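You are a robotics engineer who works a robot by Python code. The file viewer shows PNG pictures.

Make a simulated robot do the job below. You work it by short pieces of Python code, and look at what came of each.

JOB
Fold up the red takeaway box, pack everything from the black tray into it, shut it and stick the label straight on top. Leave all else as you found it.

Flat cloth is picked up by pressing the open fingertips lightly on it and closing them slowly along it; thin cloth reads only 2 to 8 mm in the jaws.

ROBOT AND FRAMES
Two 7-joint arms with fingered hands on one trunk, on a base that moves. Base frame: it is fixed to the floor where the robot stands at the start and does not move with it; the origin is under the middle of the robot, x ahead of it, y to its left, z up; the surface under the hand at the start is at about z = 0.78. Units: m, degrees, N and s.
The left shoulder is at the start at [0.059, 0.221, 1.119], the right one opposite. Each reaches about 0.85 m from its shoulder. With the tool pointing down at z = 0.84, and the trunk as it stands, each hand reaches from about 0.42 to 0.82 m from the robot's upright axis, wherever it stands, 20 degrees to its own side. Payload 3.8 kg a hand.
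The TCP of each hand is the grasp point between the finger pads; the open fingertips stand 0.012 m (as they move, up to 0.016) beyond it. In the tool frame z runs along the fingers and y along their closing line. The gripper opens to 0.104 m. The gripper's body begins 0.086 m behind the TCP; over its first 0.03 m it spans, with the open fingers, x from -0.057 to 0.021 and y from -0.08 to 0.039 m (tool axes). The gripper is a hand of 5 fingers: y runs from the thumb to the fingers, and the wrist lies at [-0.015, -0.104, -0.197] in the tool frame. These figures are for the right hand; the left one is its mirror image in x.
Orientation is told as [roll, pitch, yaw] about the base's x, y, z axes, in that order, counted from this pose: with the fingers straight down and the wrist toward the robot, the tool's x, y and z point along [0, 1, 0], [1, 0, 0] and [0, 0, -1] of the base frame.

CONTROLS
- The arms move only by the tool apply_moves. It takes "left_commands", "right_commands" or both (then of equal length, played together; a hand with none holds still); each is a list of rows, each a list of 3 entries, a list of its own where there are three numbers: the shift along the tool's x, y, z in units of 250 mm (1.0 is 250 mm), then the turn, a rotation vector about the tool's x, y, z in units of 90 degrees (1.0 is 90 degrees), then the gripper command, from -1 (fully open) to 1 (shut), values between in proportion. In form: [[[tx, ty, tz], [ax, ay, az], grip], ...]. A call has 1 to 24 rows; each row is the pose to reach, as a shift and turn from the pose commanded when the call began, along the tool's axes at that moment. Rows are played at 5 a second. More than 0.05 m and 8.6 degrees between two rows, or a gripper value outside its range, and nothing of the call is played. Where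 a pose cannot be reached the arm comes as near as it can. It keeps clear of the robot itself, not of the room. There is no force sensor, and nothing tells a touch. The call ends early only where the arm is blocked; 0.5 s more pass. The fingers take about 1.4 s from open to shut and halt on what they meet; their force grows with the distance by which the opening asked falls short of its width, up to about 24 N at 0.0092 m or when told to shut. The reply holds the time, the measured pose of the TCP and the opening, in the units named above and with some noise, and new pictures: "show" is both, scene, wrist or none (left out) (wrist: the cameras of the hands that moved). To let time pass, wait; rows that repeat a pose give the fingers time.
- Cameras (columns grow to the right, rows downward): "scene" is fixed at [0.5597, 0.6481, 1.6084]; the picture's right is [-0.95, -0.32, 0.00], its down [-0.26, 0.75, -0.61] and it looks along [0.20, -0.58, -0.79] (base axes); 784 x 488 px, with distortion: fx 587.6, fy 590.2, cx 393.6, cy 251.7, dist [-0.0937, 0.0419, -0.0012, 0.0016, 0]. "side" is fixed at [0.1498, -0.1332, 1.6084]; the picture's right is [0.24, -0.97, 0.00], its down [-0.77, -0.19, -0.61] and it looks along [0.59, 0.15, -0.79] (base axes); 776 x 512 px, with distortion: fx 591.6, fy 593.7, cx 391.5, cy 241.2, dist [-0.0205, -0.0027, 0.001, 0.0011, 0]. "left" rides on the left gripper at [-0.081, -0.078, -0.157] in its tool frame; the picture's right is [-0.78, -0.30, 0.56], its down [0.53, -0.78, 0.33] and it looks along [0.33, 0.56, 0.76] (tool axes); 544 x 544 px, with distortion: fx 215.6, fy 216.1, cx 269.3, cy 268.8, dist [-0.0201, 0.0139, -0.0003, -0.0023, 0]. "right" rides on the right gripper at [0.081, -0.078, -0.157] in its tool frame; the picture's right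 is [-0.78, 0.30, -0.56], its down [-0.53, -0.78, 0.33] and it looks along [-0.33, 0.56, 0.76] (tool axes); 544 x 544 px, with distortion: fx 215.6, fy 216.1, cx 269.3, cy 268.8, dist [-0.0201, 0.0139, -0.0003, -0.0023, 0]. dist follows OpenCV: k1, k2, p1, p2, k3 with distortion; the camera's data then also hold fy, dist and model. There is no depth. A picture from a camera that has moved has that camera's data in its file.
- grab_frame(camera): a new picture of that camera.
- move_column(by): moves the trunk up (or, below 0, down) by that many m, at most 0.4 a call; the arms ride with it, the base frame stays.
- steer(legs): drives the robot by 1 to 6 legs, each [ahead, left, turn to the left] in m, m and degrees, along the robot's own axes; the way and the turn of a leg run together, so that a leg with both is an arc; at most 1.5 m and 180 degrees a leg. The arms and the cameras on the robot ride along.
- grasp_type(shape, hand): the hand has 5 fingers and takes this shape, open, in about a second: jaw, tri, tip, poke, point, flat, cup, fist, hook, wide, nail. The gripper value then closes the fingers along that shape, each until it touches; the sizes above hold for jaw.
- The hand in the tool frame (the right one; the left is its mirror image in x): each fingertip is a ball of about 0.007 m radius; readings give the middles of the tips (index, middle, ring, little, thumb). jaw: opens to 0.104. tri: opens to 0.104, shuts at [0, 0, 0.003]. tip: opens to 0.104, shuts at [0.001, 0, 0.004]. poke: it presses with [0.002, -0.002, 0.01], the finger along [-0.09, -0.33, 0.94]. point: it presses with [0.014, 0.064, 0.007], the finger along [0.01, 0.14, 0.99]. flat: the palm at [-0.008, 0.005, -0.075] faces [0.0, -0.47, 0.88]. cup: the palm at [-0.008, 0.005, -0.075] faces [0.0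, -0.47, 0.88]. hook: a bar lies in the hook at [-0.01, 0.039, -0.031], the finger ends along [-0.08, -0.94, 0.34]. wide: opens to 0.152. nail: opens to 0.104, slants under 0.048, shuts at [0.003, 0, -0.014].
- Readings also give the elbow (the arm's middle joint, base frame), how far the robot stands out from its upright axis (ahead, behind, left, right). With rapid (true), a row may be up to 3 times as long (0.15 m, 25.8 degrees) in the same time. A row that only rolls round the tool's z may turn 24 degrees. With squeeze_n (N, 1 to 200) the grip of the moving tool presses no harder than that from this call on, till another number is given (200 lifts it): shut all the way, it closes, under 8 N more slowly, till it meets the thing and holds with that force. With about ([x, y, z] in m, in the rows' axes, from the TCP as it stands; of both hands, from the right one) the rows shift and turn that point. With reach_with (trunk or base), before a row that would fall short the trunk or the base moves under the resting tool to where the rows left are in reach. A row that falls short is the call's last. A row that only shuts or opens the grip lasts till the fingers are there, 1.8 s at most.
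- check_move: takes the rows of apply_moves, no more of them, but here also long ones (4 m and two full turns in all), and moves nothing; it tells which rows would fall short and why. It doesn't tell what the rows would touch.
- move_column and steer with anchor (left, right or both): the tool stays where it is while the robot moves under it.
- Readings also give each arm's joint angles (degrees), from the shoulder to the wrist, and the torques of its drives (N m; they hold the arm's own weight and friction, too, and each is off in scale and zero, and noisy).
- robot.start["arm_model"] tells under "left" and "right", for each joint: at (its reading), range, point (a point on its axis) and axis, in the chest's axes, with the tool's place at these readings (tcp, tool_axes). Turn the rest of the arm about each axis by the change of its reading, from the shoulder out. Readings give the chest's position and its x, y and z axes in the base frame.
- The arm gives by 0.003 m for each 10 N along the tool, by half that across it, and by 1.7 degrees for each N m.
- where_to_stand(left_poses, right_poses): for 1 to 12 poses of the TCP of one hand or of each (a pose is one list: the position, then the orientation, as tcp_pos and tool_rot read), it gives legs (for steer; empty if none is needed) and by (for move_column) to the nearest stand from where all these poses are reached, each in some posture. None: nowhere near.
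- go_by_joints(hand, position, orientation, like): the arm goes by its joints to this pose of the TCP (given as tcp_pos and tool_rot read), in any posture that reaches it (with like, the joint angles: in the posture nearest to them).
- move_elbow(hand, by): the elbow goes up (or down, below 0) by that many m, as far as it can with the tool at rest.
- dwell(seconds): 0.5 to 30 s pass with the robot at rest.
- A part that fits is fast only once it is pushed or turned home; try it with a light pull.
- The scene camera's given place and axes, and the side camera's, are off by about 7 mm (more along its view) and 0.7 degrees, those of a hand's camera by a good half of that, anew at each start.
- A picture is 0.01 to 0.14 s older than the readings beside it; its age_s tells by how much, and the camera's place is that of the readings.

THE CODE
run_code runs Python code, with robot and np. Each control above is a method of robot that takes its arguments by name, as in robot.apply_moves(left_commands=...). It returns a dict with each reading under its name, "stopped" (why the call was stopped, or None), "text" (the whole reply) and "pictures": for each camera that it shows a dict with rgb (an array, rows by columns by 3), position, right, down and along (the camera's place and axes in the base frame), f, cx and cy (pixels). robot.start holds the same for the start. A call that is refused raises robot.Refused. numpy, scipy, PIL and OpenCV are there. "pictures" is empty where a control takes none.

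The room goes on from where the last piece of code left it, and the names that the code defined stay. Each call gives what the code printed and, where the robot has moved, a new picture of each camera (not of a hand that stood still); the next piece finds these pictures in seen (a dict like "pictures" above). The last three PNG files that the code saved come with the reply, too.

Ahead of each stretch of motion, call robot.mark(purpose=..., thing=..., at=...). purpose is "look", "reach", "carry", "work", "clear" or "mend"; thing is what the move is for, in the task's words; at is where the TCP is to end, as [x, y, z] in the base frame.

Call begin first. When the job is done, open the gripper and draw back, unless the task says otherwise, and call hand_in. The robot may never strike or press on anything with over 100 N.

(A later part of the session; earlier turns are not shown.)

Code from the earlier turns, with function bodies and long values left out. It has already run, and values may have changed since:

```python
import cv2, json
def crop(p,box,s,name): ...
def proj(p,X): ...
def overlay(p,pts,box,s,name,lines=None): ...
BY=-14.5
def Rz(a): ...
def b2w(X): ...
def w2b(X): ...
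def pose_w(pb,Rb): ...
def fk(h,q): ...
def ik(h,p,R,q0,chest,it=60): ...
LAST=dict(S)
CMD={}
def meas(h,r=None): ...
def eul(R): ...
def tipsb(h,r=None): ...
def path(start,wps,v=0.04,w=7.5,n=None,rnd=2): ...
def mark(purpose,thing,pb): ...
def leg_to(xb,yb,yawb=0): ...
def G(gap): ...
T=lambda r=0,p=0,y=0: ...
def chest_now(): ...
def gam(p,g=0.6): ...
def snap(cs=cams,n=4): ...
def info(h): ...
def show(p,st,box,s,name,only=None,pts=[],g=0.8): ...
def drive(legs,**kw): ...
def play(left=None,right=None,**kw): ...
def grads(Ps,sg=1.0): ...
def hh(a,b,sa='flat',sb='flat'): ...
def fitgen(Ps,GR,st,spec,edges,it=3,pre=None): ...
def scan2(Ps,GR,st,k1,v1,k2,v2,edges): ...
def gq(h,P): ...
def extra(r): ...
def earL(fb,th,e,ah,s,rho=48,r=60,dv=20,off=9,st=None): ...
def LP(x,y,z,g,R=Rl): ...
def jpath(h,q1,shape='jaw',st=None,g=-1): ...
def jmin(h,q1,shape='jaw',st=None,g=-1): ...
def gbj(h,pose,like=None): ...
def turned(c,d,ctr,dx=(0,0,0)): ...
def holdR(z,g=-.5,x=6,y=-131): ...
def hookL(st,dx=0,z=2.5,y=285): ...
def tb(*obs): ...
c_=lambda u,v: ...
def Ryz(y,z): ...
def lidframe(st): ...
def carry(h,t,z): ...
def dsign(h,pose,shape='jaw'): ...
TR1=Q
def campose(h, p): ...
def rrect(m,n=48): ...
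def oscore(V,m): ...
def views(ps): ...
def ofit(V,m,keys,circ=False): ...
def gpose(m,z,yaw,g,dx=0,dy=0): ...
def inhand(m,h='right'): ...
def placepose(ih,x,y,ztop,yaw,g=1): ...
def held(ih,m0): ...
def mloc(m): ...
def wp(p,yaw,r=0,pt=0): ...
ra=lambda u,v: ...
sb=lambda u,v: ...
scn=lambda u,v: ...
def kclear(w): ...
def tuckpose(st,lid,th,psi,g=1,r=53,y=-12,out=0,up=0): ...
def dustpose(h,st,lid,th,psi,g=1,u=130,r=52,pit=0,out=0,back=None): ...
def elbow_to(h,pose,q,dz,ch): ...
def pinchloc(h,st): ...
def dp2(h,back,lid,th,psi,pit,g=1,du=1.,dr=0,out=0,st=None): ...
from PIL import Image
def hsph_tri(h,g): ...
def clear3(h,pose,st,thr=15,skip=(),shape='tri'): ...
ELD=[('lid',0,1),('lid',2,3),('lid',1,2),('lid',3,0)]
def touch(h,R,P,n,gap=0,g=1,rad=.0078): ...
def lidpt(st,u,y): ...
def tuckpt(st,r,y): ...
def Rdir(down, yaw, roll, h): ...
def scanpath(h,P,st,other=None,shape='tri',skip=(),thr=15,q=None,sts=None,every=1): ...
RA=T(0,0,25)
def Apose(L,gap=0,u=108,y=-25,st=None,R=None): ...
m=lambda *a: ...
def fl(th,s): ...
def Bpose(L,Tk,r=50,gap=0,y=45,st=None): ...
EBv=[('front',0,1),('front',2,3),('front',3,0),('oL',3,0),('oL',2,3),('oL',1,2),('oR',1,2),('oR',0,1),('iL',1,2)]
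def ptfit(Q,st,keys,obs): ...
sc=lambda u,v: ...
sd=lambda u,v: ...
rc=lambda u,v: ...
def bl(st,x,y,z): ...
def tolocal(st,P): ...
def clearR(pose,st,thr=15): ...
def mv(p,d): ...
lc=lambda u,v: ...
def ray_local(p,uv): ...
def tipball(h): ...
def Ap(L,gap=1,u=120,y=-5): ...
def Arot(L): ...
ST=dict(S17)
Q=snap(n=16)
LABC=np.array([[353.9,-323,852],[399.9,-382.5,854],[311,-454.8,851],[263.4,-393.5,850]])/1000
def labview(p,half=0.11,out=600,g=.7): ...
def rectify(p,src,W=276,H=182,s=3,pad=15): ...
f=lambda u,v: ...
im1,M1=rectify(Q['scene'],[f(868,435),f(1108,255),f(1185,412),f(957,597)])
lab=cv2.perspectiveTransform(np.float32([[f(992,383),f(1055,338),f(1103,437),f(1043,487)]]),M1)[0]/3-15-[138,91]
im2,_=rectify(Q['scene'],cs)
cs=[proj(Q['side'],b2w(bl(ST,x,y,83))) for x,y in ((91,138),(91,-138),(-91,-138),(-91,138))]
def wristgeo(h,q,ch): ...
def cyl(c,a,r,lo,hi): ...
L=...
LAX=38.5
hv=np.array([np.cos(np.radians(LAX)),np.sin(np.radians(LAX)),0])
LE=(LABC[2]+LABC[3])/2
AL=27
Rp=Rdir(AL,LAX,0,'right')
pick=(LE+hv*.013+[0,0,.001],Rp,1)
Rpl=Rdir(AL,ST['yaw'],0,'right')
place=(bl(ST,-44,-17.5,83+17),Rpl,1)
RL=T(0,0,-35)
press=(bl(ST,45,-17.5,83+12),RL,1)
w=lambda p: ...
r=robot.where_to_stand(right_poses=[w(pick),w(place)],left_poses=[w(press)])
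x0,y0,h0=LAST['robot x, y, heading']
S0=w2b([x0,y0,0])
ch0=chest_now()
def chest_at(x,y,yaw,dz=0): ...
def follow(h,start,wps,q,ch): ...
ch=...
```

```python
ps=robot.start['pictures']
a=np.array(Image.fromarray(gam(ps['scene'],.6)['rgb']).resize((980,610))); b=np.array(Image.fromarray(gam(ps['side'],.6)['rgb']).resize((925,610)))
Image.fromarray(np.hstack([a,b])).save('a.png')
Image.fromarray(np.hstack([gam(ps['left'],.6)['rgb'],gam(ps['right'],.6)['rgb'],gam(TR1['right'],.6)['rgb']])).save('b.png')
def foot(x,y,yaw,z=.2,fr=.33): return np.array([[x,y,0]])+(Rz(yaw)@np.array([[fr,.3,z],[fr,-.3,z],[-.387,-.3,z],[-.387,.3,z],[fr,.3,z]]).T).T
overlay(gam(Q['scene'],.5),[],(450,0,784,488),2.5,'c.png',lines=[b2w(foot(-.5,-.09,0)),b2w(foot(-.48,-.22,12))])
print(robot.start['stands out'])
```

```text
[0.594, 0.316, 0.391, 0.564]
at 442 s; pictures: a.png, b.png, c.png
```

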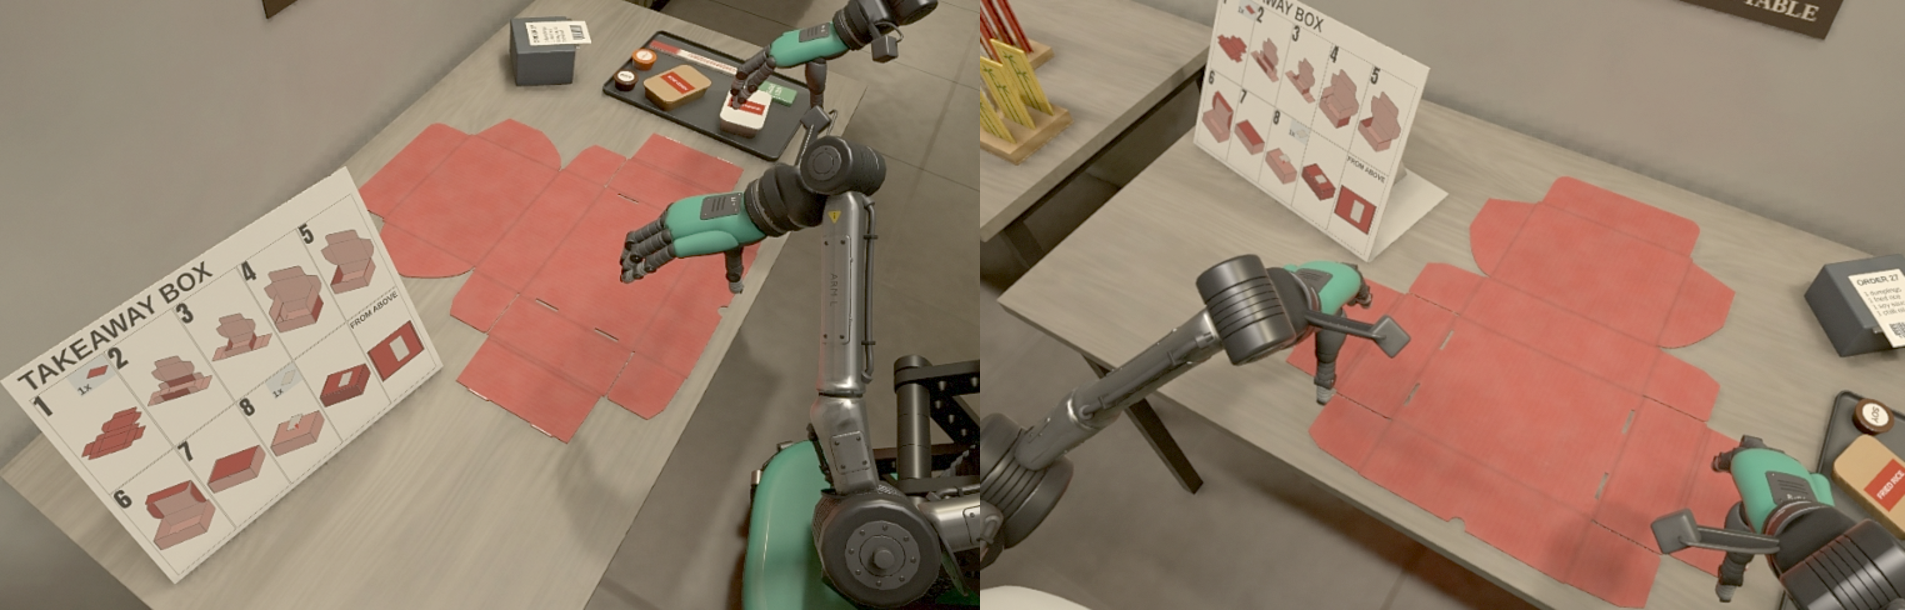

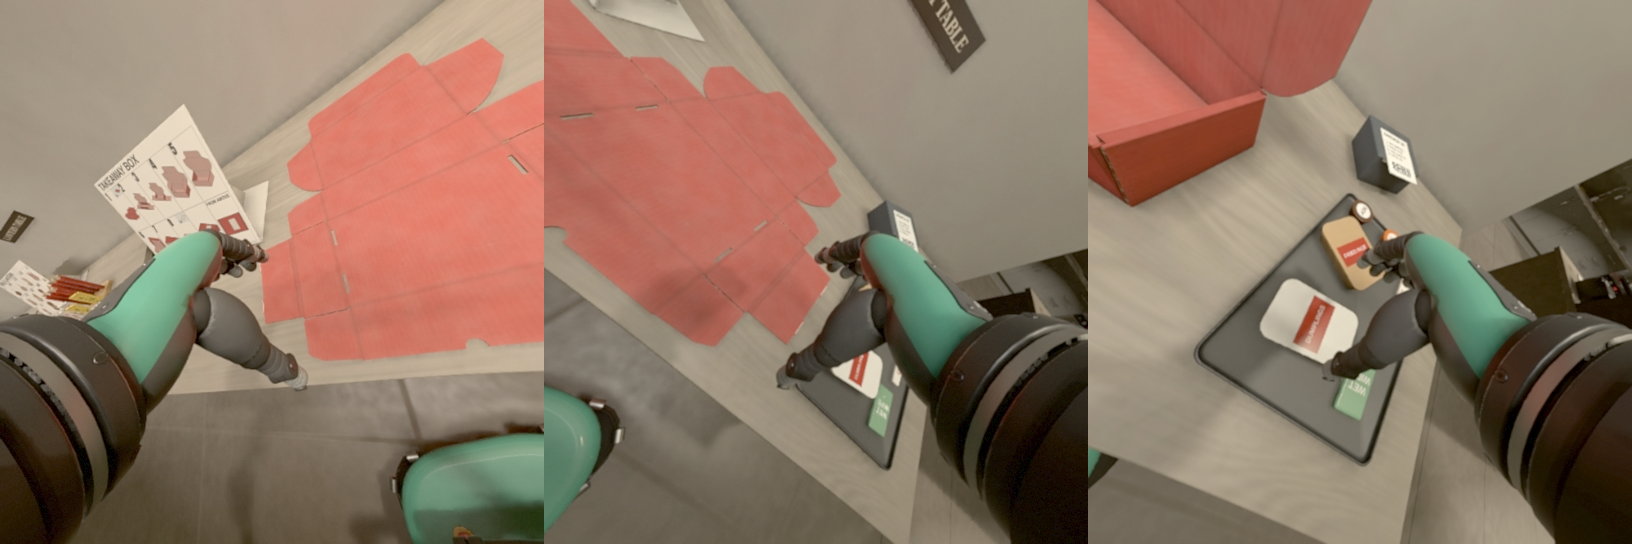

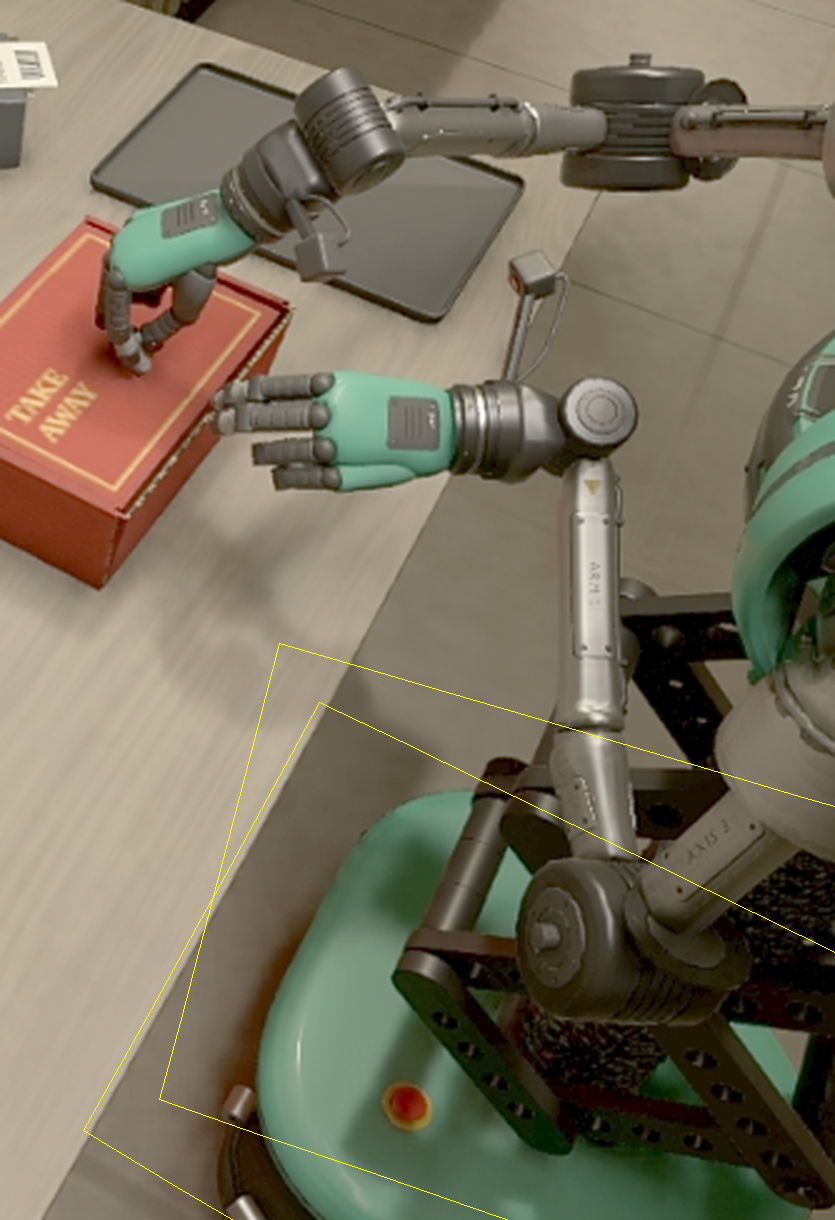

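```python
STAND=(-.475,-.225,12)
Rr=Rz(STAND[2]); sp=np.array([STAND[0],STAND[1],0])
def predrive(p): return (S0+Rr.T@(p[0]-sp),Rr.T@p[1],p[2])
g34=G(.034)
pre=(pick[0]-hv*.085+[0,0,.03],Rp,g34); pre0=predrive(pre); print(np.round(pre0[0]*1000))
up1=(CMD['right'][0]+m(4,-25,62),RA,g34)
ch=chest_now(); q1,e,pts=follow('right',CMD['right'],[up1],np.array(LAST['right_joint angles']),ch)
q2,e,pts=ik('right',pre0[0],pre0[1],[55,48,-65,70,35,45,38],ch); print(np.round(q1),np.round(q2),e,np.round(pts[3],2))
for t in np.linspace(0,1,11):
    q=q1+(q2-q1)*t; p,R,pts,_=fk('right',q); p=ch[0]+ch[1]@p; R=ch[1]@R; pts=pts@ch[1].T+ch[0]
    print(np.round(p*1000),np.round(eul(R)),'wr',np.round(pts[5],2),'elb',np.round(pts[3],2),hh(CMD['left'],(p,R,g34),'jaw','jaw'),clear3('right',(p,R,g34),ST,60))
chn=chest_at(*STAND); q3,e,pts=follow('right',pre,[pick],q2,chn); print(np.round(q3),e,np.round(pts[3],2))
```

```text
[ 139. -475.  882.]
[ 70.  28. -55. 107.  45. -86.  37.] [ 48.  67. -61.  72.  40.  42.  34.] 5.1378246339616205e-06 [-0.35 -0.57  1.02]
[  30. -107.  932.] [ 0. -0. 25.] wr [-0.06 -0.16  1.13] elb [-0.21 -0.43  1.  ] 100 {'lid': 'middle 58'}
[  68. -118.  914.] [ 4. -6. 23.] wr [-0.03 -0.19  1.1 ] elb [-0.22 -0.45  1.  ] 118 {'lid': 'thumb 38'}
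[ 102. -138.  897.] [  8. -11.  21.] wr [-0.01 -0.23  1.07] elb [-0.23 -0.46  0.99] 136 {'back': 'middle 30', 'lid': 'thumb 19', 'dR': 'thumb 58'}
[ 133. -166.  884.] [ 11. -18.  18.] wr [-0.   -0.26  1.03] elb [-0.25 -0.48  0.99] 154 {'back': 'middle 16', 'lid': 'thumb 2', 'eBR': 'thumb 37', 'dR': 'thumb 29', 'oR': 'thumb 38', 'iR': 'thumb 32'}
[ 158. -202.  873.] [ 13. -24.  16.] wr [ 0.01 -0.31  1.  ] elb [-0.26 -0.5   0.99] 174 {'back': 'thumb -1', 'lid': 'thumb -6', 'eBR': 'thumb 1', 'dR': 'thumb -6', 'oR': 'thumb 2', 'iR': 'thumb -3'}
[ 176. -243.  865.] [ 14. -31.  14.] wr [ 0.01 -0.35  0.97] elb [-0.27 -0.51  0.99] 198 {'back': 'thumb 22', 'lid': 'thumb 31', 'eBR': 'thumb 22', 'dR': 'thumb 31', 'oR': 'thumb 19', 'iR': 'thumb 26'}
[ 187. -288.  861.] [ 15. -37.  13.] wr [ 0.01 -0.39  0.95] elb [-0.29 -0.52  0.99] 224 {}
[ 188. -336.  861.] [ 14. -44.  12.] wr [ 0.   -0.44  0.92] elb [-0.31 -0.54  1.  ] 254 {}
[ 181. -384.  864.] [ 12. -51.  14.] wr [-0.01 -0.49  0.9 ] elb [-0.32 -0.55  1.  ] 286 {}
[ 164. -431.  871.] [  8. -57.  18.] wr [-0.03 -0.54  0.89] elb [-0.34 -0.56  1.01] 319 {}
[ 139. -475.  882.] [ -0. -63.  26.] wr [-0.05 -0.59  0.88] elb [-0.35 -0.57  1.02] 354 {}
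[ 59.  47. -66.  47.  31.  44.  40.] 4.0103027109867274e-05 [-0.17 -0.59  0.99]
at 442 s; pictures: none, as the robot has not moved
```

```python
pre=(pick[0]-hv*.09+[0,0,.05],Rp,g34); pre0=predrive(pre)
Rm=T(0,-12,25)
W=[(CMD['right'][0]+m(2,-5,35),RA,g34),(m(45,-200,965),T(0,-5,25),g34),(m(60,-330,985),Rm,g34)]
PR=path(CMD['right'],W,v=.04); PR=[(p,R,g34) for p,R,g in PR]
q1=scanpath('right',PR,ST,CMD['left'],thr=40)
q2,e,pts=ik('right',pre0[0],pre0[1],[48,64,-58,74,38,42,36],ch); print(np.round(q1),np.round(q2),e,np.round(pts[3],2))
for t in np.linspace(0,1,7):
    q=q1+(q2-q1)*t; p,R,pts,_=fk('right',q); p=ch[0]+ch[1]@p; R=ch[1]@R; pts=pts@ch[1].T+ch[0]
    print(np.round(p*1000),np.round(eul(R)),'wr',np.round(pts[5],2),'elb',np.round(pts[3],2),clear3('right',(p,R,g34),ST,60))
```

```text
0 [ 29 -94 903] [ 68  27 -58 107  42 -83  38] e0 hh 80 {'lid': 'middle 29'}
1 [  34 -124  924] [ 68  32 -54 109  45 -82  36] e0 hh 110 {}
2 [  38 -155  941] [ 68  37 -51 111  48 -81  33] e0 hh 115 {}
3 [  43 -189  956] [ 67  42 -48 113  52 -80  30] e0 hh 124 {}
4 [  47 -223  966] [ 65  47 -44 114  55 -77  26] e0 hh 137 {}
5 [  52 -258  974] [ 63  53 -40 114  59 -73  22] e0 hh 155 {}
6 [  56 -294  979] [ 60  58 -37 114  64 -68  18] e0 hh 177 {}
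7 [  60 -330  985] [ 57  64 -34 112  69 -64  13] e0 hh 203 {}
[ 57.  64. -34. 112.  69. -64.  13.] [ 46.  69. -57.  75.  40.  40.  35.] 2.6009039083985273e-05 [-0.36 -0.58  1.03]
[  60. -330.  985.] [ -0. -12.  25.] wr [-0.06 -0.4   1.16] elb [-0.33 -0.57  1.04] {}
[ 112. -351.  972.] [  3. -22.  18.] wr [-0.04 -0.43  1.11] elb [-0.33 -0.57  1.04] {}
[ 150. -380.  959.] [  6. -32.  13.] wr [-0.03 -0.46  1.07] elb [-0.34 -0.57  1.04] {}
[ 172. -411.  947.] [  7. -41.  10.] wr [-0.02 -0.49  1.02] elb [-0.34 -0.57  1.03] {}
[ 177. -440.  934.] [  7. -50.  11.] wr [-0.03 -0.52  0.98] elb [-0.35 -0.57  1.03] {}
[ 164. -462.  919.] [  5. -57.  16.] wr [-0.04 -0.55  0.94] elb [-0.35 -0.58  1.03] {}
[ 135. -477.  902.] [ -0. -63.  26.] wr [-0.06 -0.59  0.9 ] elb [-0.36 -0.58  1.03] {}
at 442 s; pictures: none, as the robot has not moved
```

```python
mark('reach','label',pre[0])
play(right=PR); info('right')
Q=snap(n=6); GR=grads(Q)
S18=fitgen(Q,GR,dict(ST),[('lid',2),('x',2),('yaw',.7),('y',1.5),('front',2)],EBv+ELD,2)
crop(gam(Q['scene'],.6),(400,60,620,260),6,'a.png'); crop(gam(Q['left'],.6),(180,230,544,544),3.5,'b.png'); crop(gam(Q['side'],.6),(380,200,660,450),4.5,'c.png')
```

```text
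left p [-63.8 -25.6 910.6] rpy [-49.5 -32.7  65.7] err [-0.5 -0.5  2.5] [0.1 0.1 0.4] gap 0.0062 tri q [12, 13, -57, 127, -75, -93, 104]
right p [  64.2 -331.4  983.4] rpy [ -0.1 -11.9  25.3] err [ 4.2 -1.4 -1.6] [-0.1  0.   0.3] gap 0.0146 tri q [58, 63, -35, 111, 69, -63, 12]
right tips_tool [[7.2, 2.2, -2.2], [-10.0, -0.9, -8.2], [-24.6, -7.5, -55.1], [-35.7, -8.1, -62.4], [0.0, 10.3, -7.0]] 
   tips [[62.7, -324.1, 986.0], [66.2, -341.5, 991.3], [57.8, -361.5, 1035.8], [60.6, -372.4, 1042.8], [72.0, -327.7, 992.4]] 
   tq [10.3, 4.56, 7.92, 1.37, -0.17, 0.93, 0.04]
{'lid': 91.2, 'x': 61.5, 'yaw': -3.0, 'y': -79.4, 'front': 84.0}
at 454 s; pictures: scene, right, side, a.png, b.png, c.png
```

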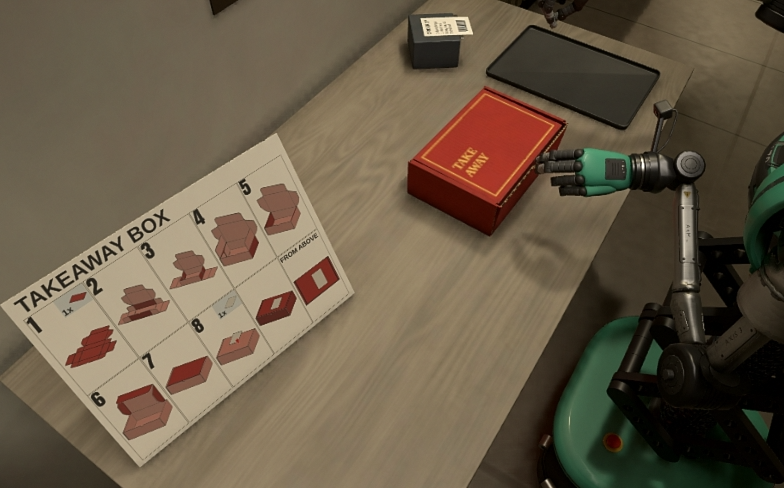

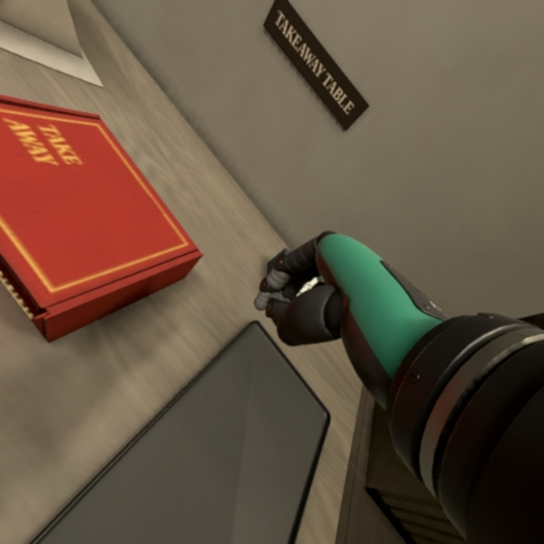

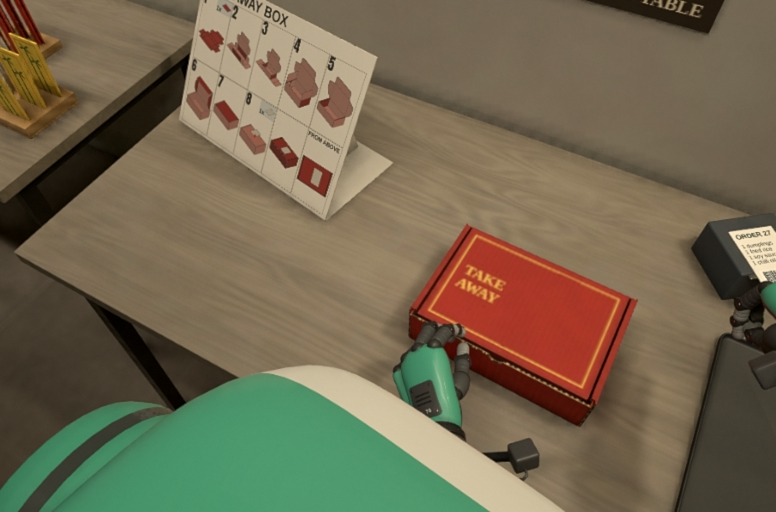

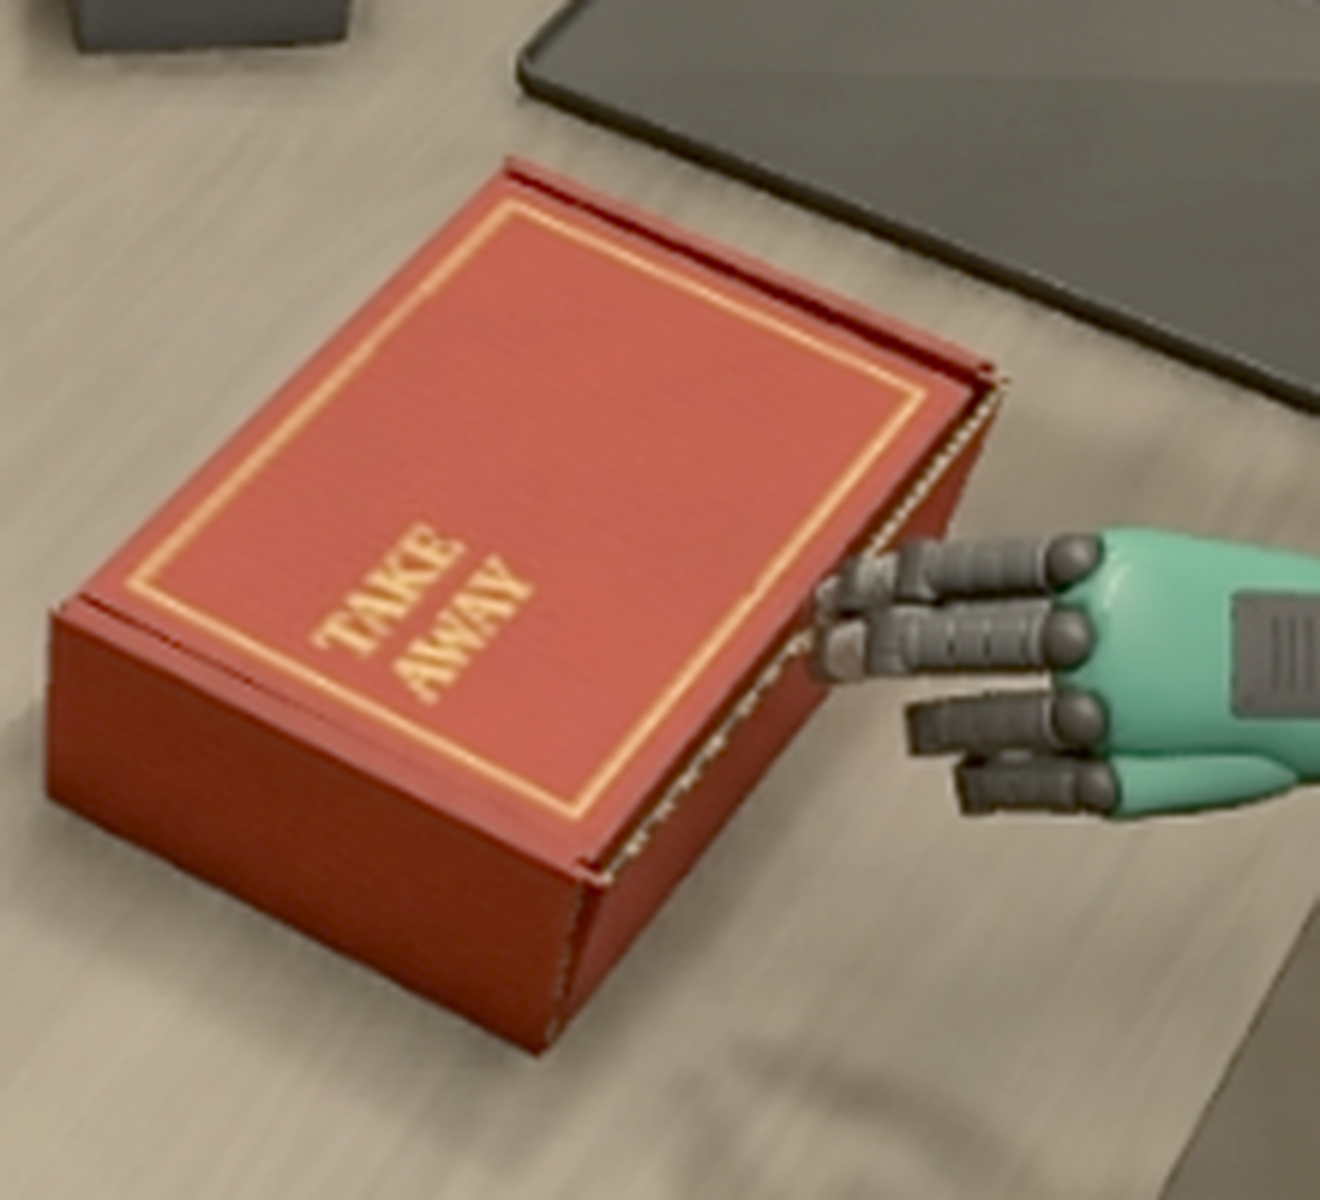

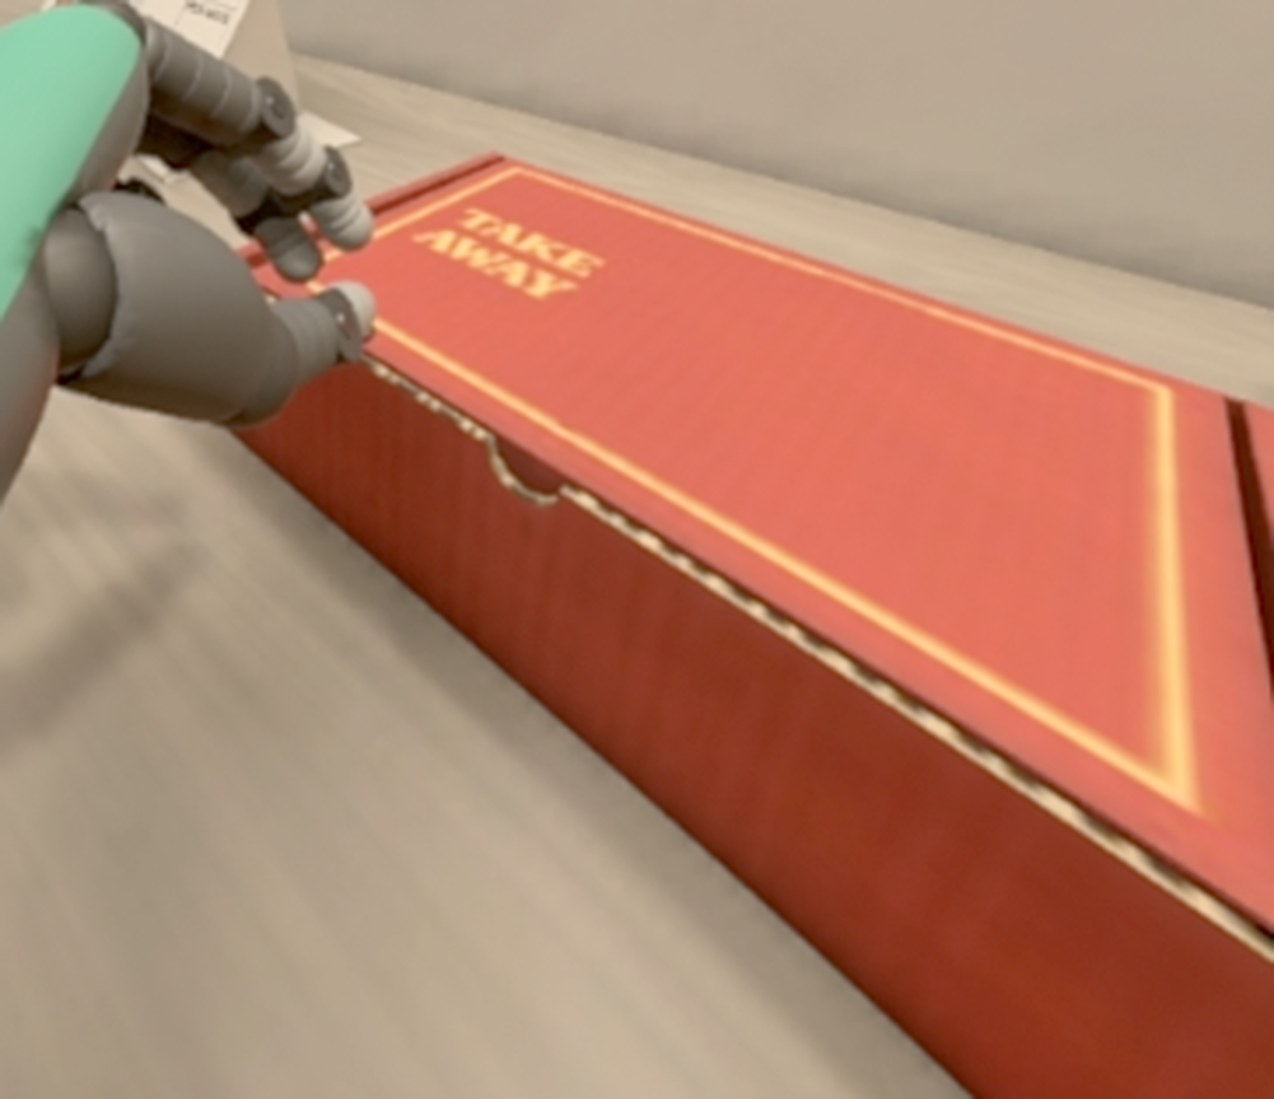

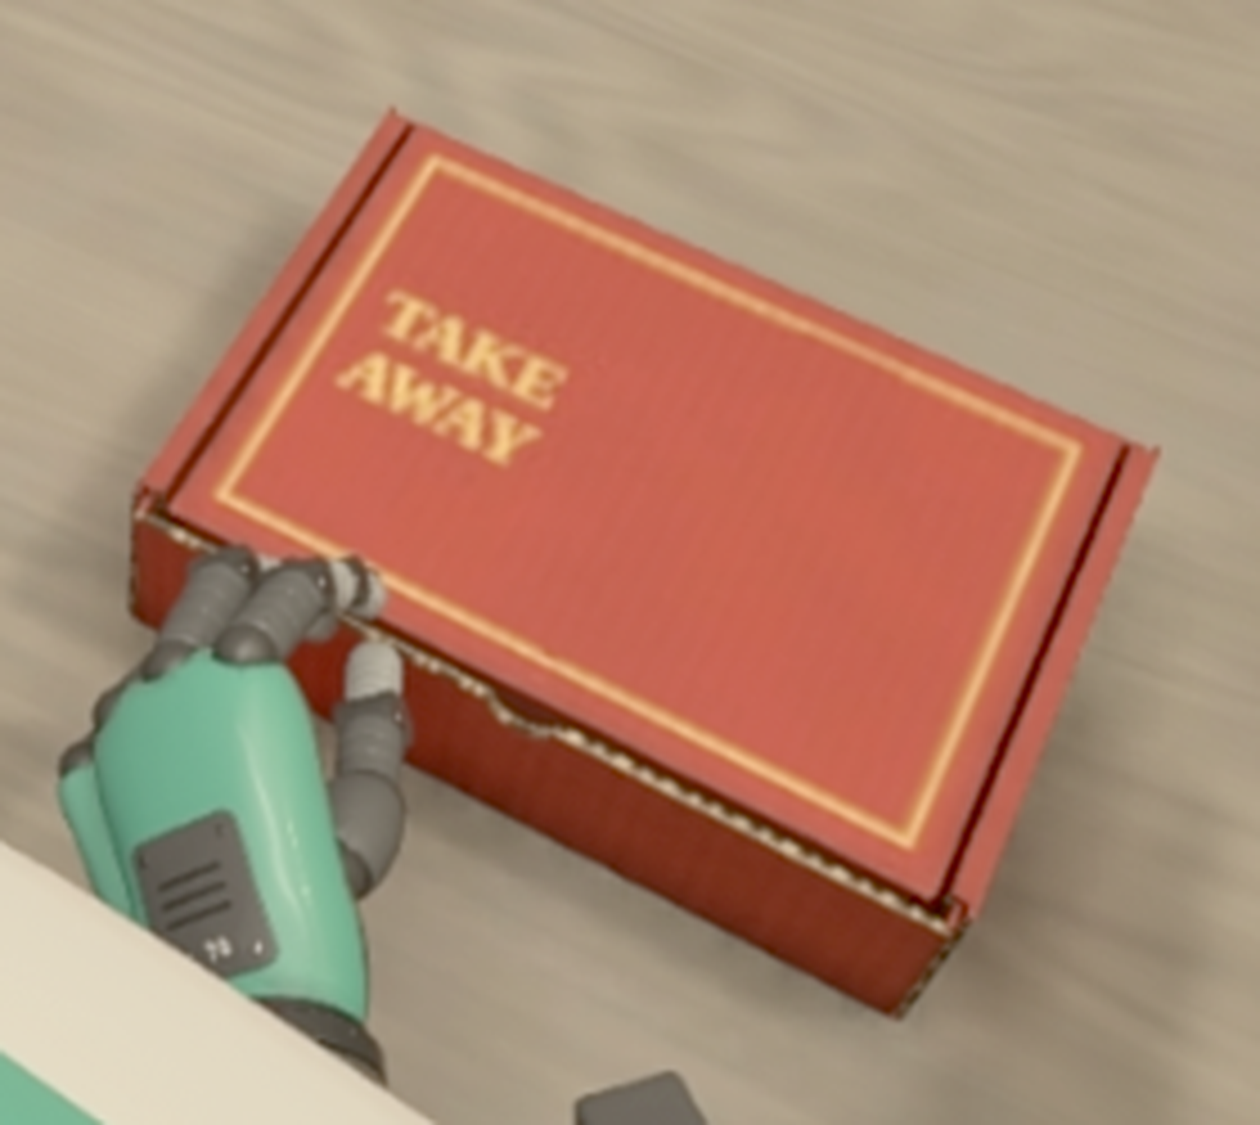

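```python
ST=dict(S18,front=85)
mark('mend','right hand fingers',CMD['right'][0])
c=CMD['right']; play(right=[(c[0],c[1],-1)]); info('right')
```

```text
left p [-63.9 -25.6 910.6] rpy [-49.5 -32.7  65.7] err [-0.6 -0.6  2.5] [0.1 0.1 0.4] gap 0.0062 tri q [12, 13, -57, 127, -75, -93, 104]
right p [  64.2 -331.5  983.2] rpy [ -0.1 -11.8  25.3] err [ 4.2 -1.5 -1.8] [-0.2  0.1  0.3] gap 0.1003 tri q [58, 63, -35, 111, 69, -63, 12]
right tips_tool [[9.9, 59.1, 3.5], [-9.2, 58.7, 4.7], [-24.6, -7.5, -55.1], [-35.7, -8.1, -62.4], [-0.4, -59.8, 2.0]] 
   tips [[113.0, -297.5, 991.8], [121.0, -314.8, 990.6], [57.9, -361.6, 1035.6], [60.7, -372.5, 1042.7], [11.9, -356.7, 969.0]] 
   tq [10.85, 4.19, 7.75, 1.07, -0.2, 0.88, 0.01]
at 456 s; pictures: scene, right, side
```

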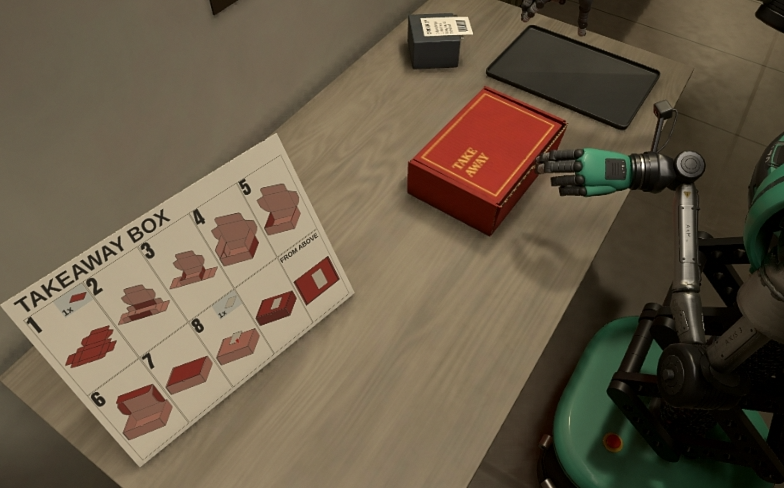

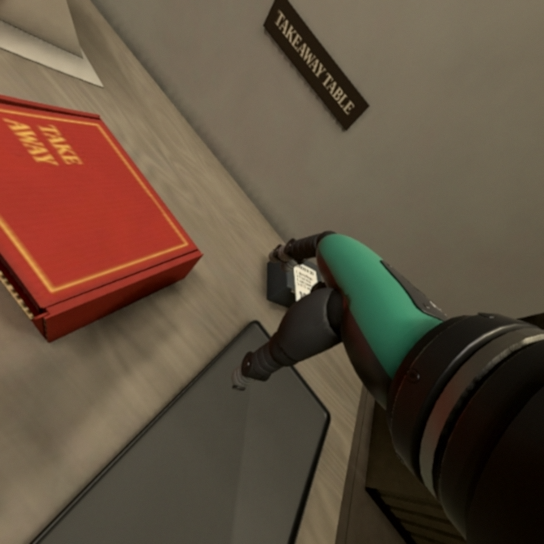

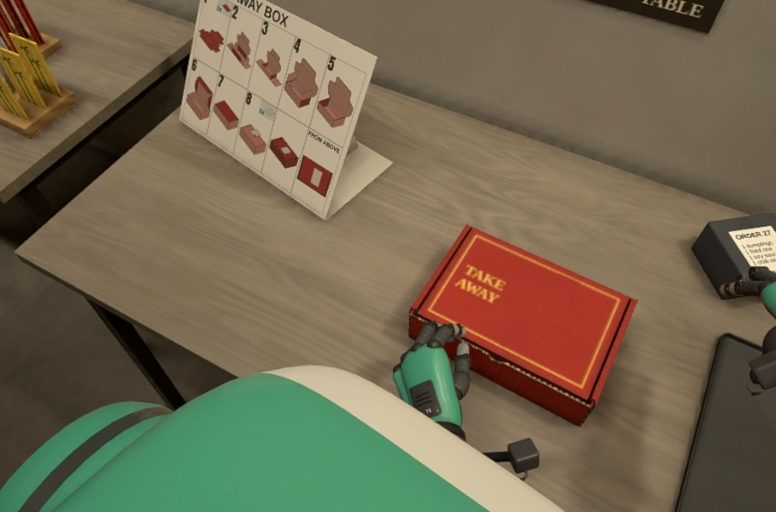

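```python
mark('reach','label',pre[0])
gbj('right',(pre0[0],pre0[1],-1),like=[46,69,-57,75,40,40,35])
if not LAST['stopped']:
    leg=leg_to(*STAND); print(leg)
    drive([leg])
for h in ('left','right'):
    p,R=meas(h); print(h,np.round((p-CMD[h][0])*1000,1))
Q=snap(n=8)
crop(gam(Q['scene'],.7),(380,0,620,140),6,'a.png'); crop(gam(Q['right'],.7),(150,180,380,410),5,'b.png')
```

```text
left p [-63.8 -25.6 910.5] rpy [-49.5 -32.7  65.7] err [-0.5 -0.5  2.4] [0.1 0.1 0.4] gap 0.0062 tri q [11, 13, -57, 126, -75, -93, 104]
right p [ 134.7 -476.   901. ] rpy [  0.6 -63.   26.1] err [ 0.   1.3 -0.5] [0.2 0.1 0.1] gap 0.1003 tri q [45, 69, -57, 75, 39, 40, 36]
[0.011339296568133444, -0.13758960163472733, 12.0]
stand [-481.5 -227. ] 12.9 None
left p [-60.5 -65.5 908.7] rpy [-49.2 -33.2  78.3] err [9.1 0.9 0.6] [0.7 0.3 0.2] gap 0.0062 tri q [11, 13, -57, 126, -75, -93, 104]
right p [ 232.7 -461.9  899.1] rpy [  0.6 -63.   39. ] err [ 8.4  1.2 -2.4] [0.2 0.2 0.1] gap 0.1003 tri q [46, 69, -57, 75, 39, 40, 36]
left [9.1 0.9 0.6]
right [ 8.4  1.2 -2.4]
at 460 s; pictures: scene, right, left, side, a.png, b.png
```

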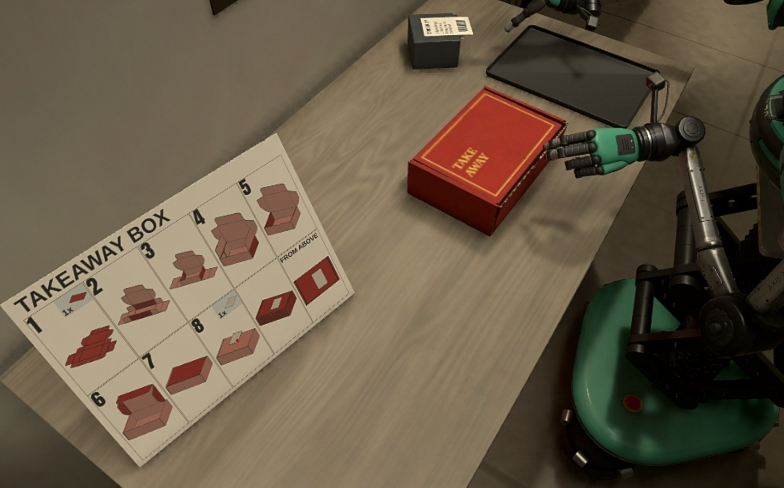

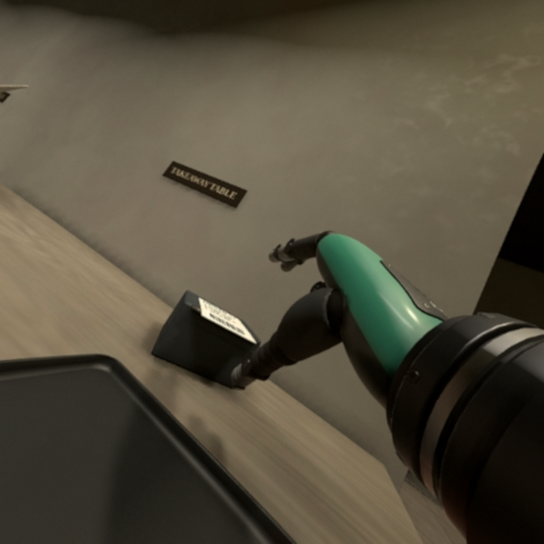

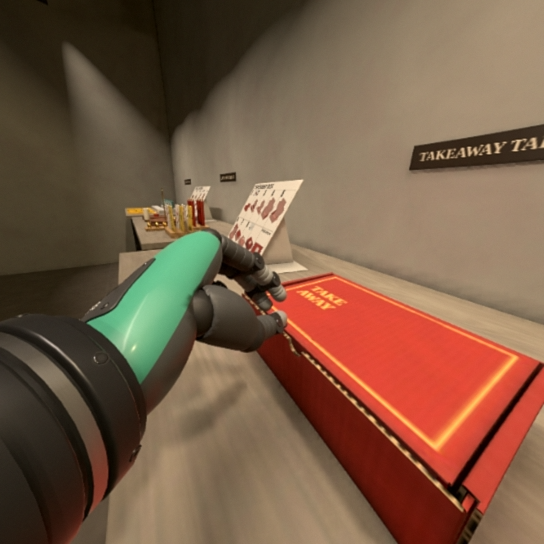

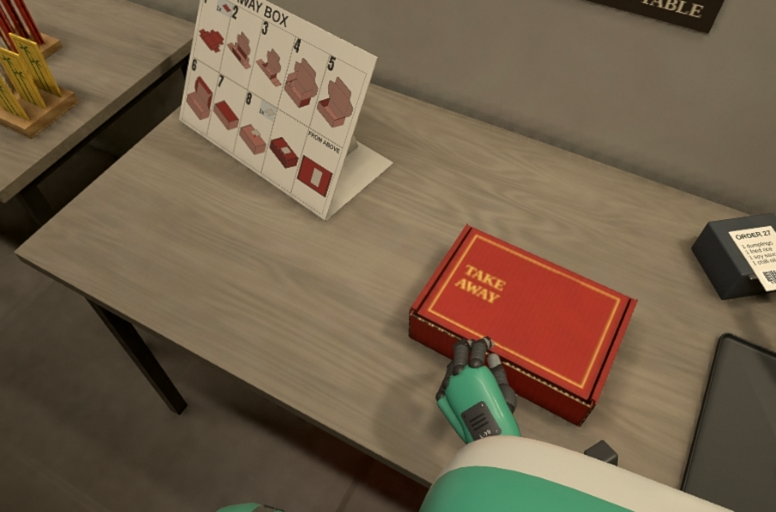

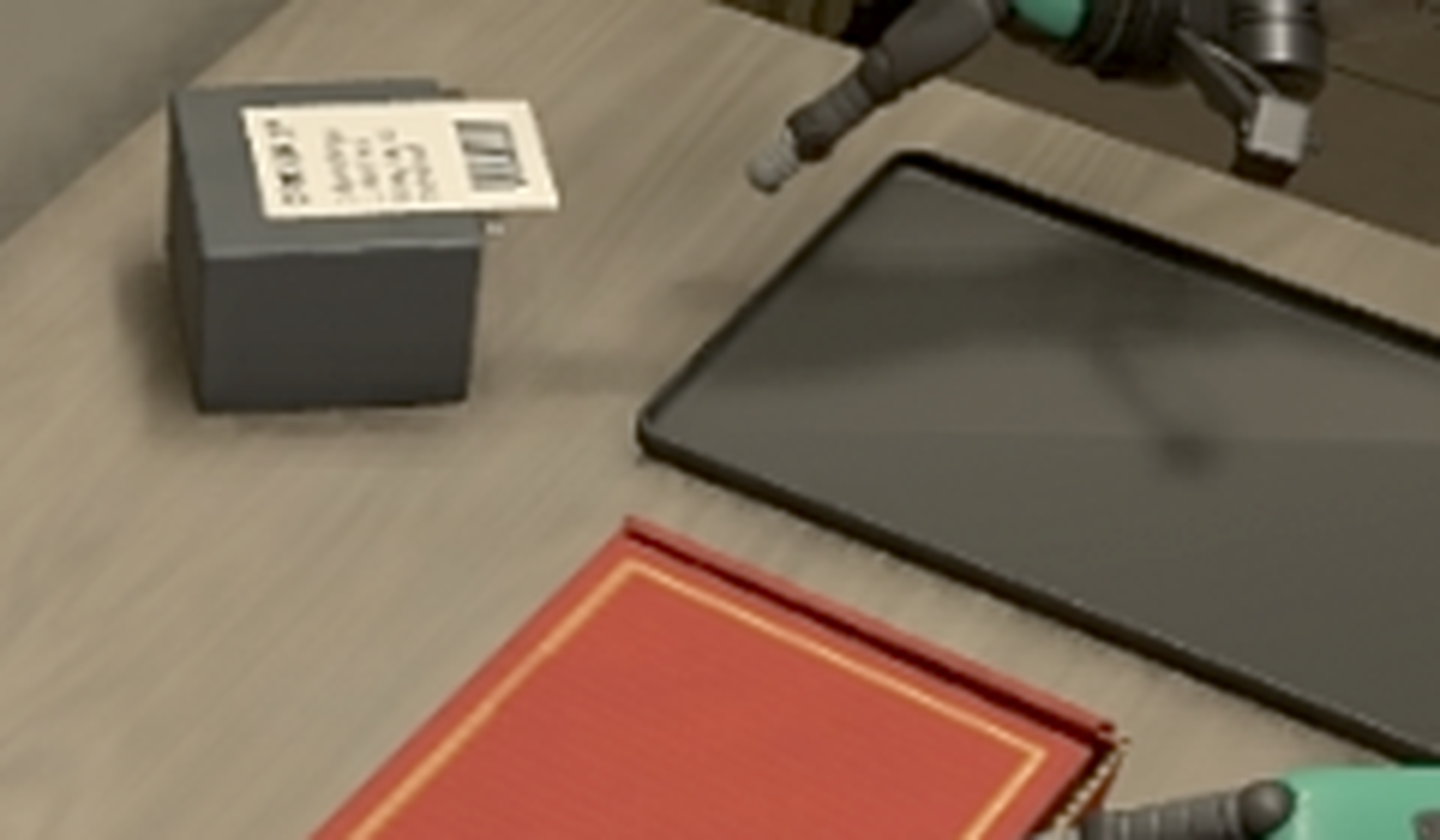

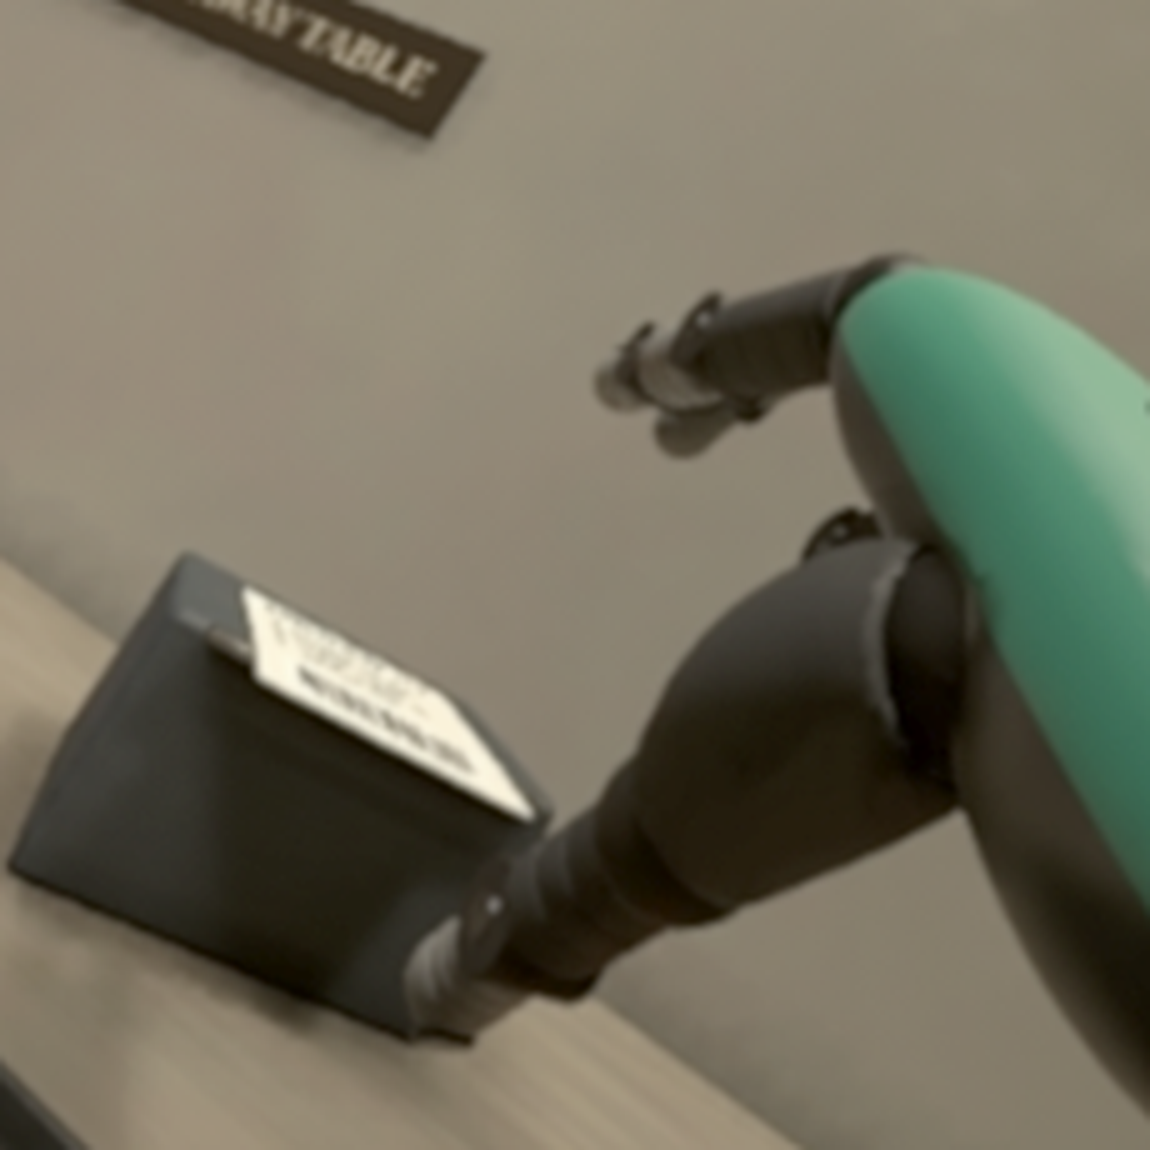

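```python
for h,e in (('left',(-.5,-.5,2.4)),('right',(0,1.3,-.5))):
    p,R=meas(h); CMD[h]=(p-np.array(e)/1000,R,CMD[h][2])
tp=[b2w(t) for h in ('left','right') for t in tipsb(h)]
LL=[b2w(np.vstack([LABC,LABC[:1]]))]
a=np.array(overlay(gam(Q['scene'],.7),tp,(400,0,600,180),5,'a.png',lines=LL)); b=np.array(overlay(gam(Q['side'],.7),tp,(420,310,540,430),7.5,'a.png'))
Image.fromarray(np.hstack([a,b])).save('a.png')
overlay(gam(Q['right'],.7),tp,(150,230,330,410),7,'b.png',lines=LL)
show(Q['left'],ST,(230,230,544,544),4,'c.png',only=['lid','front','oR','oL'])
```

```text
at 460 s; pictures: a.png, b.png, c.png
```

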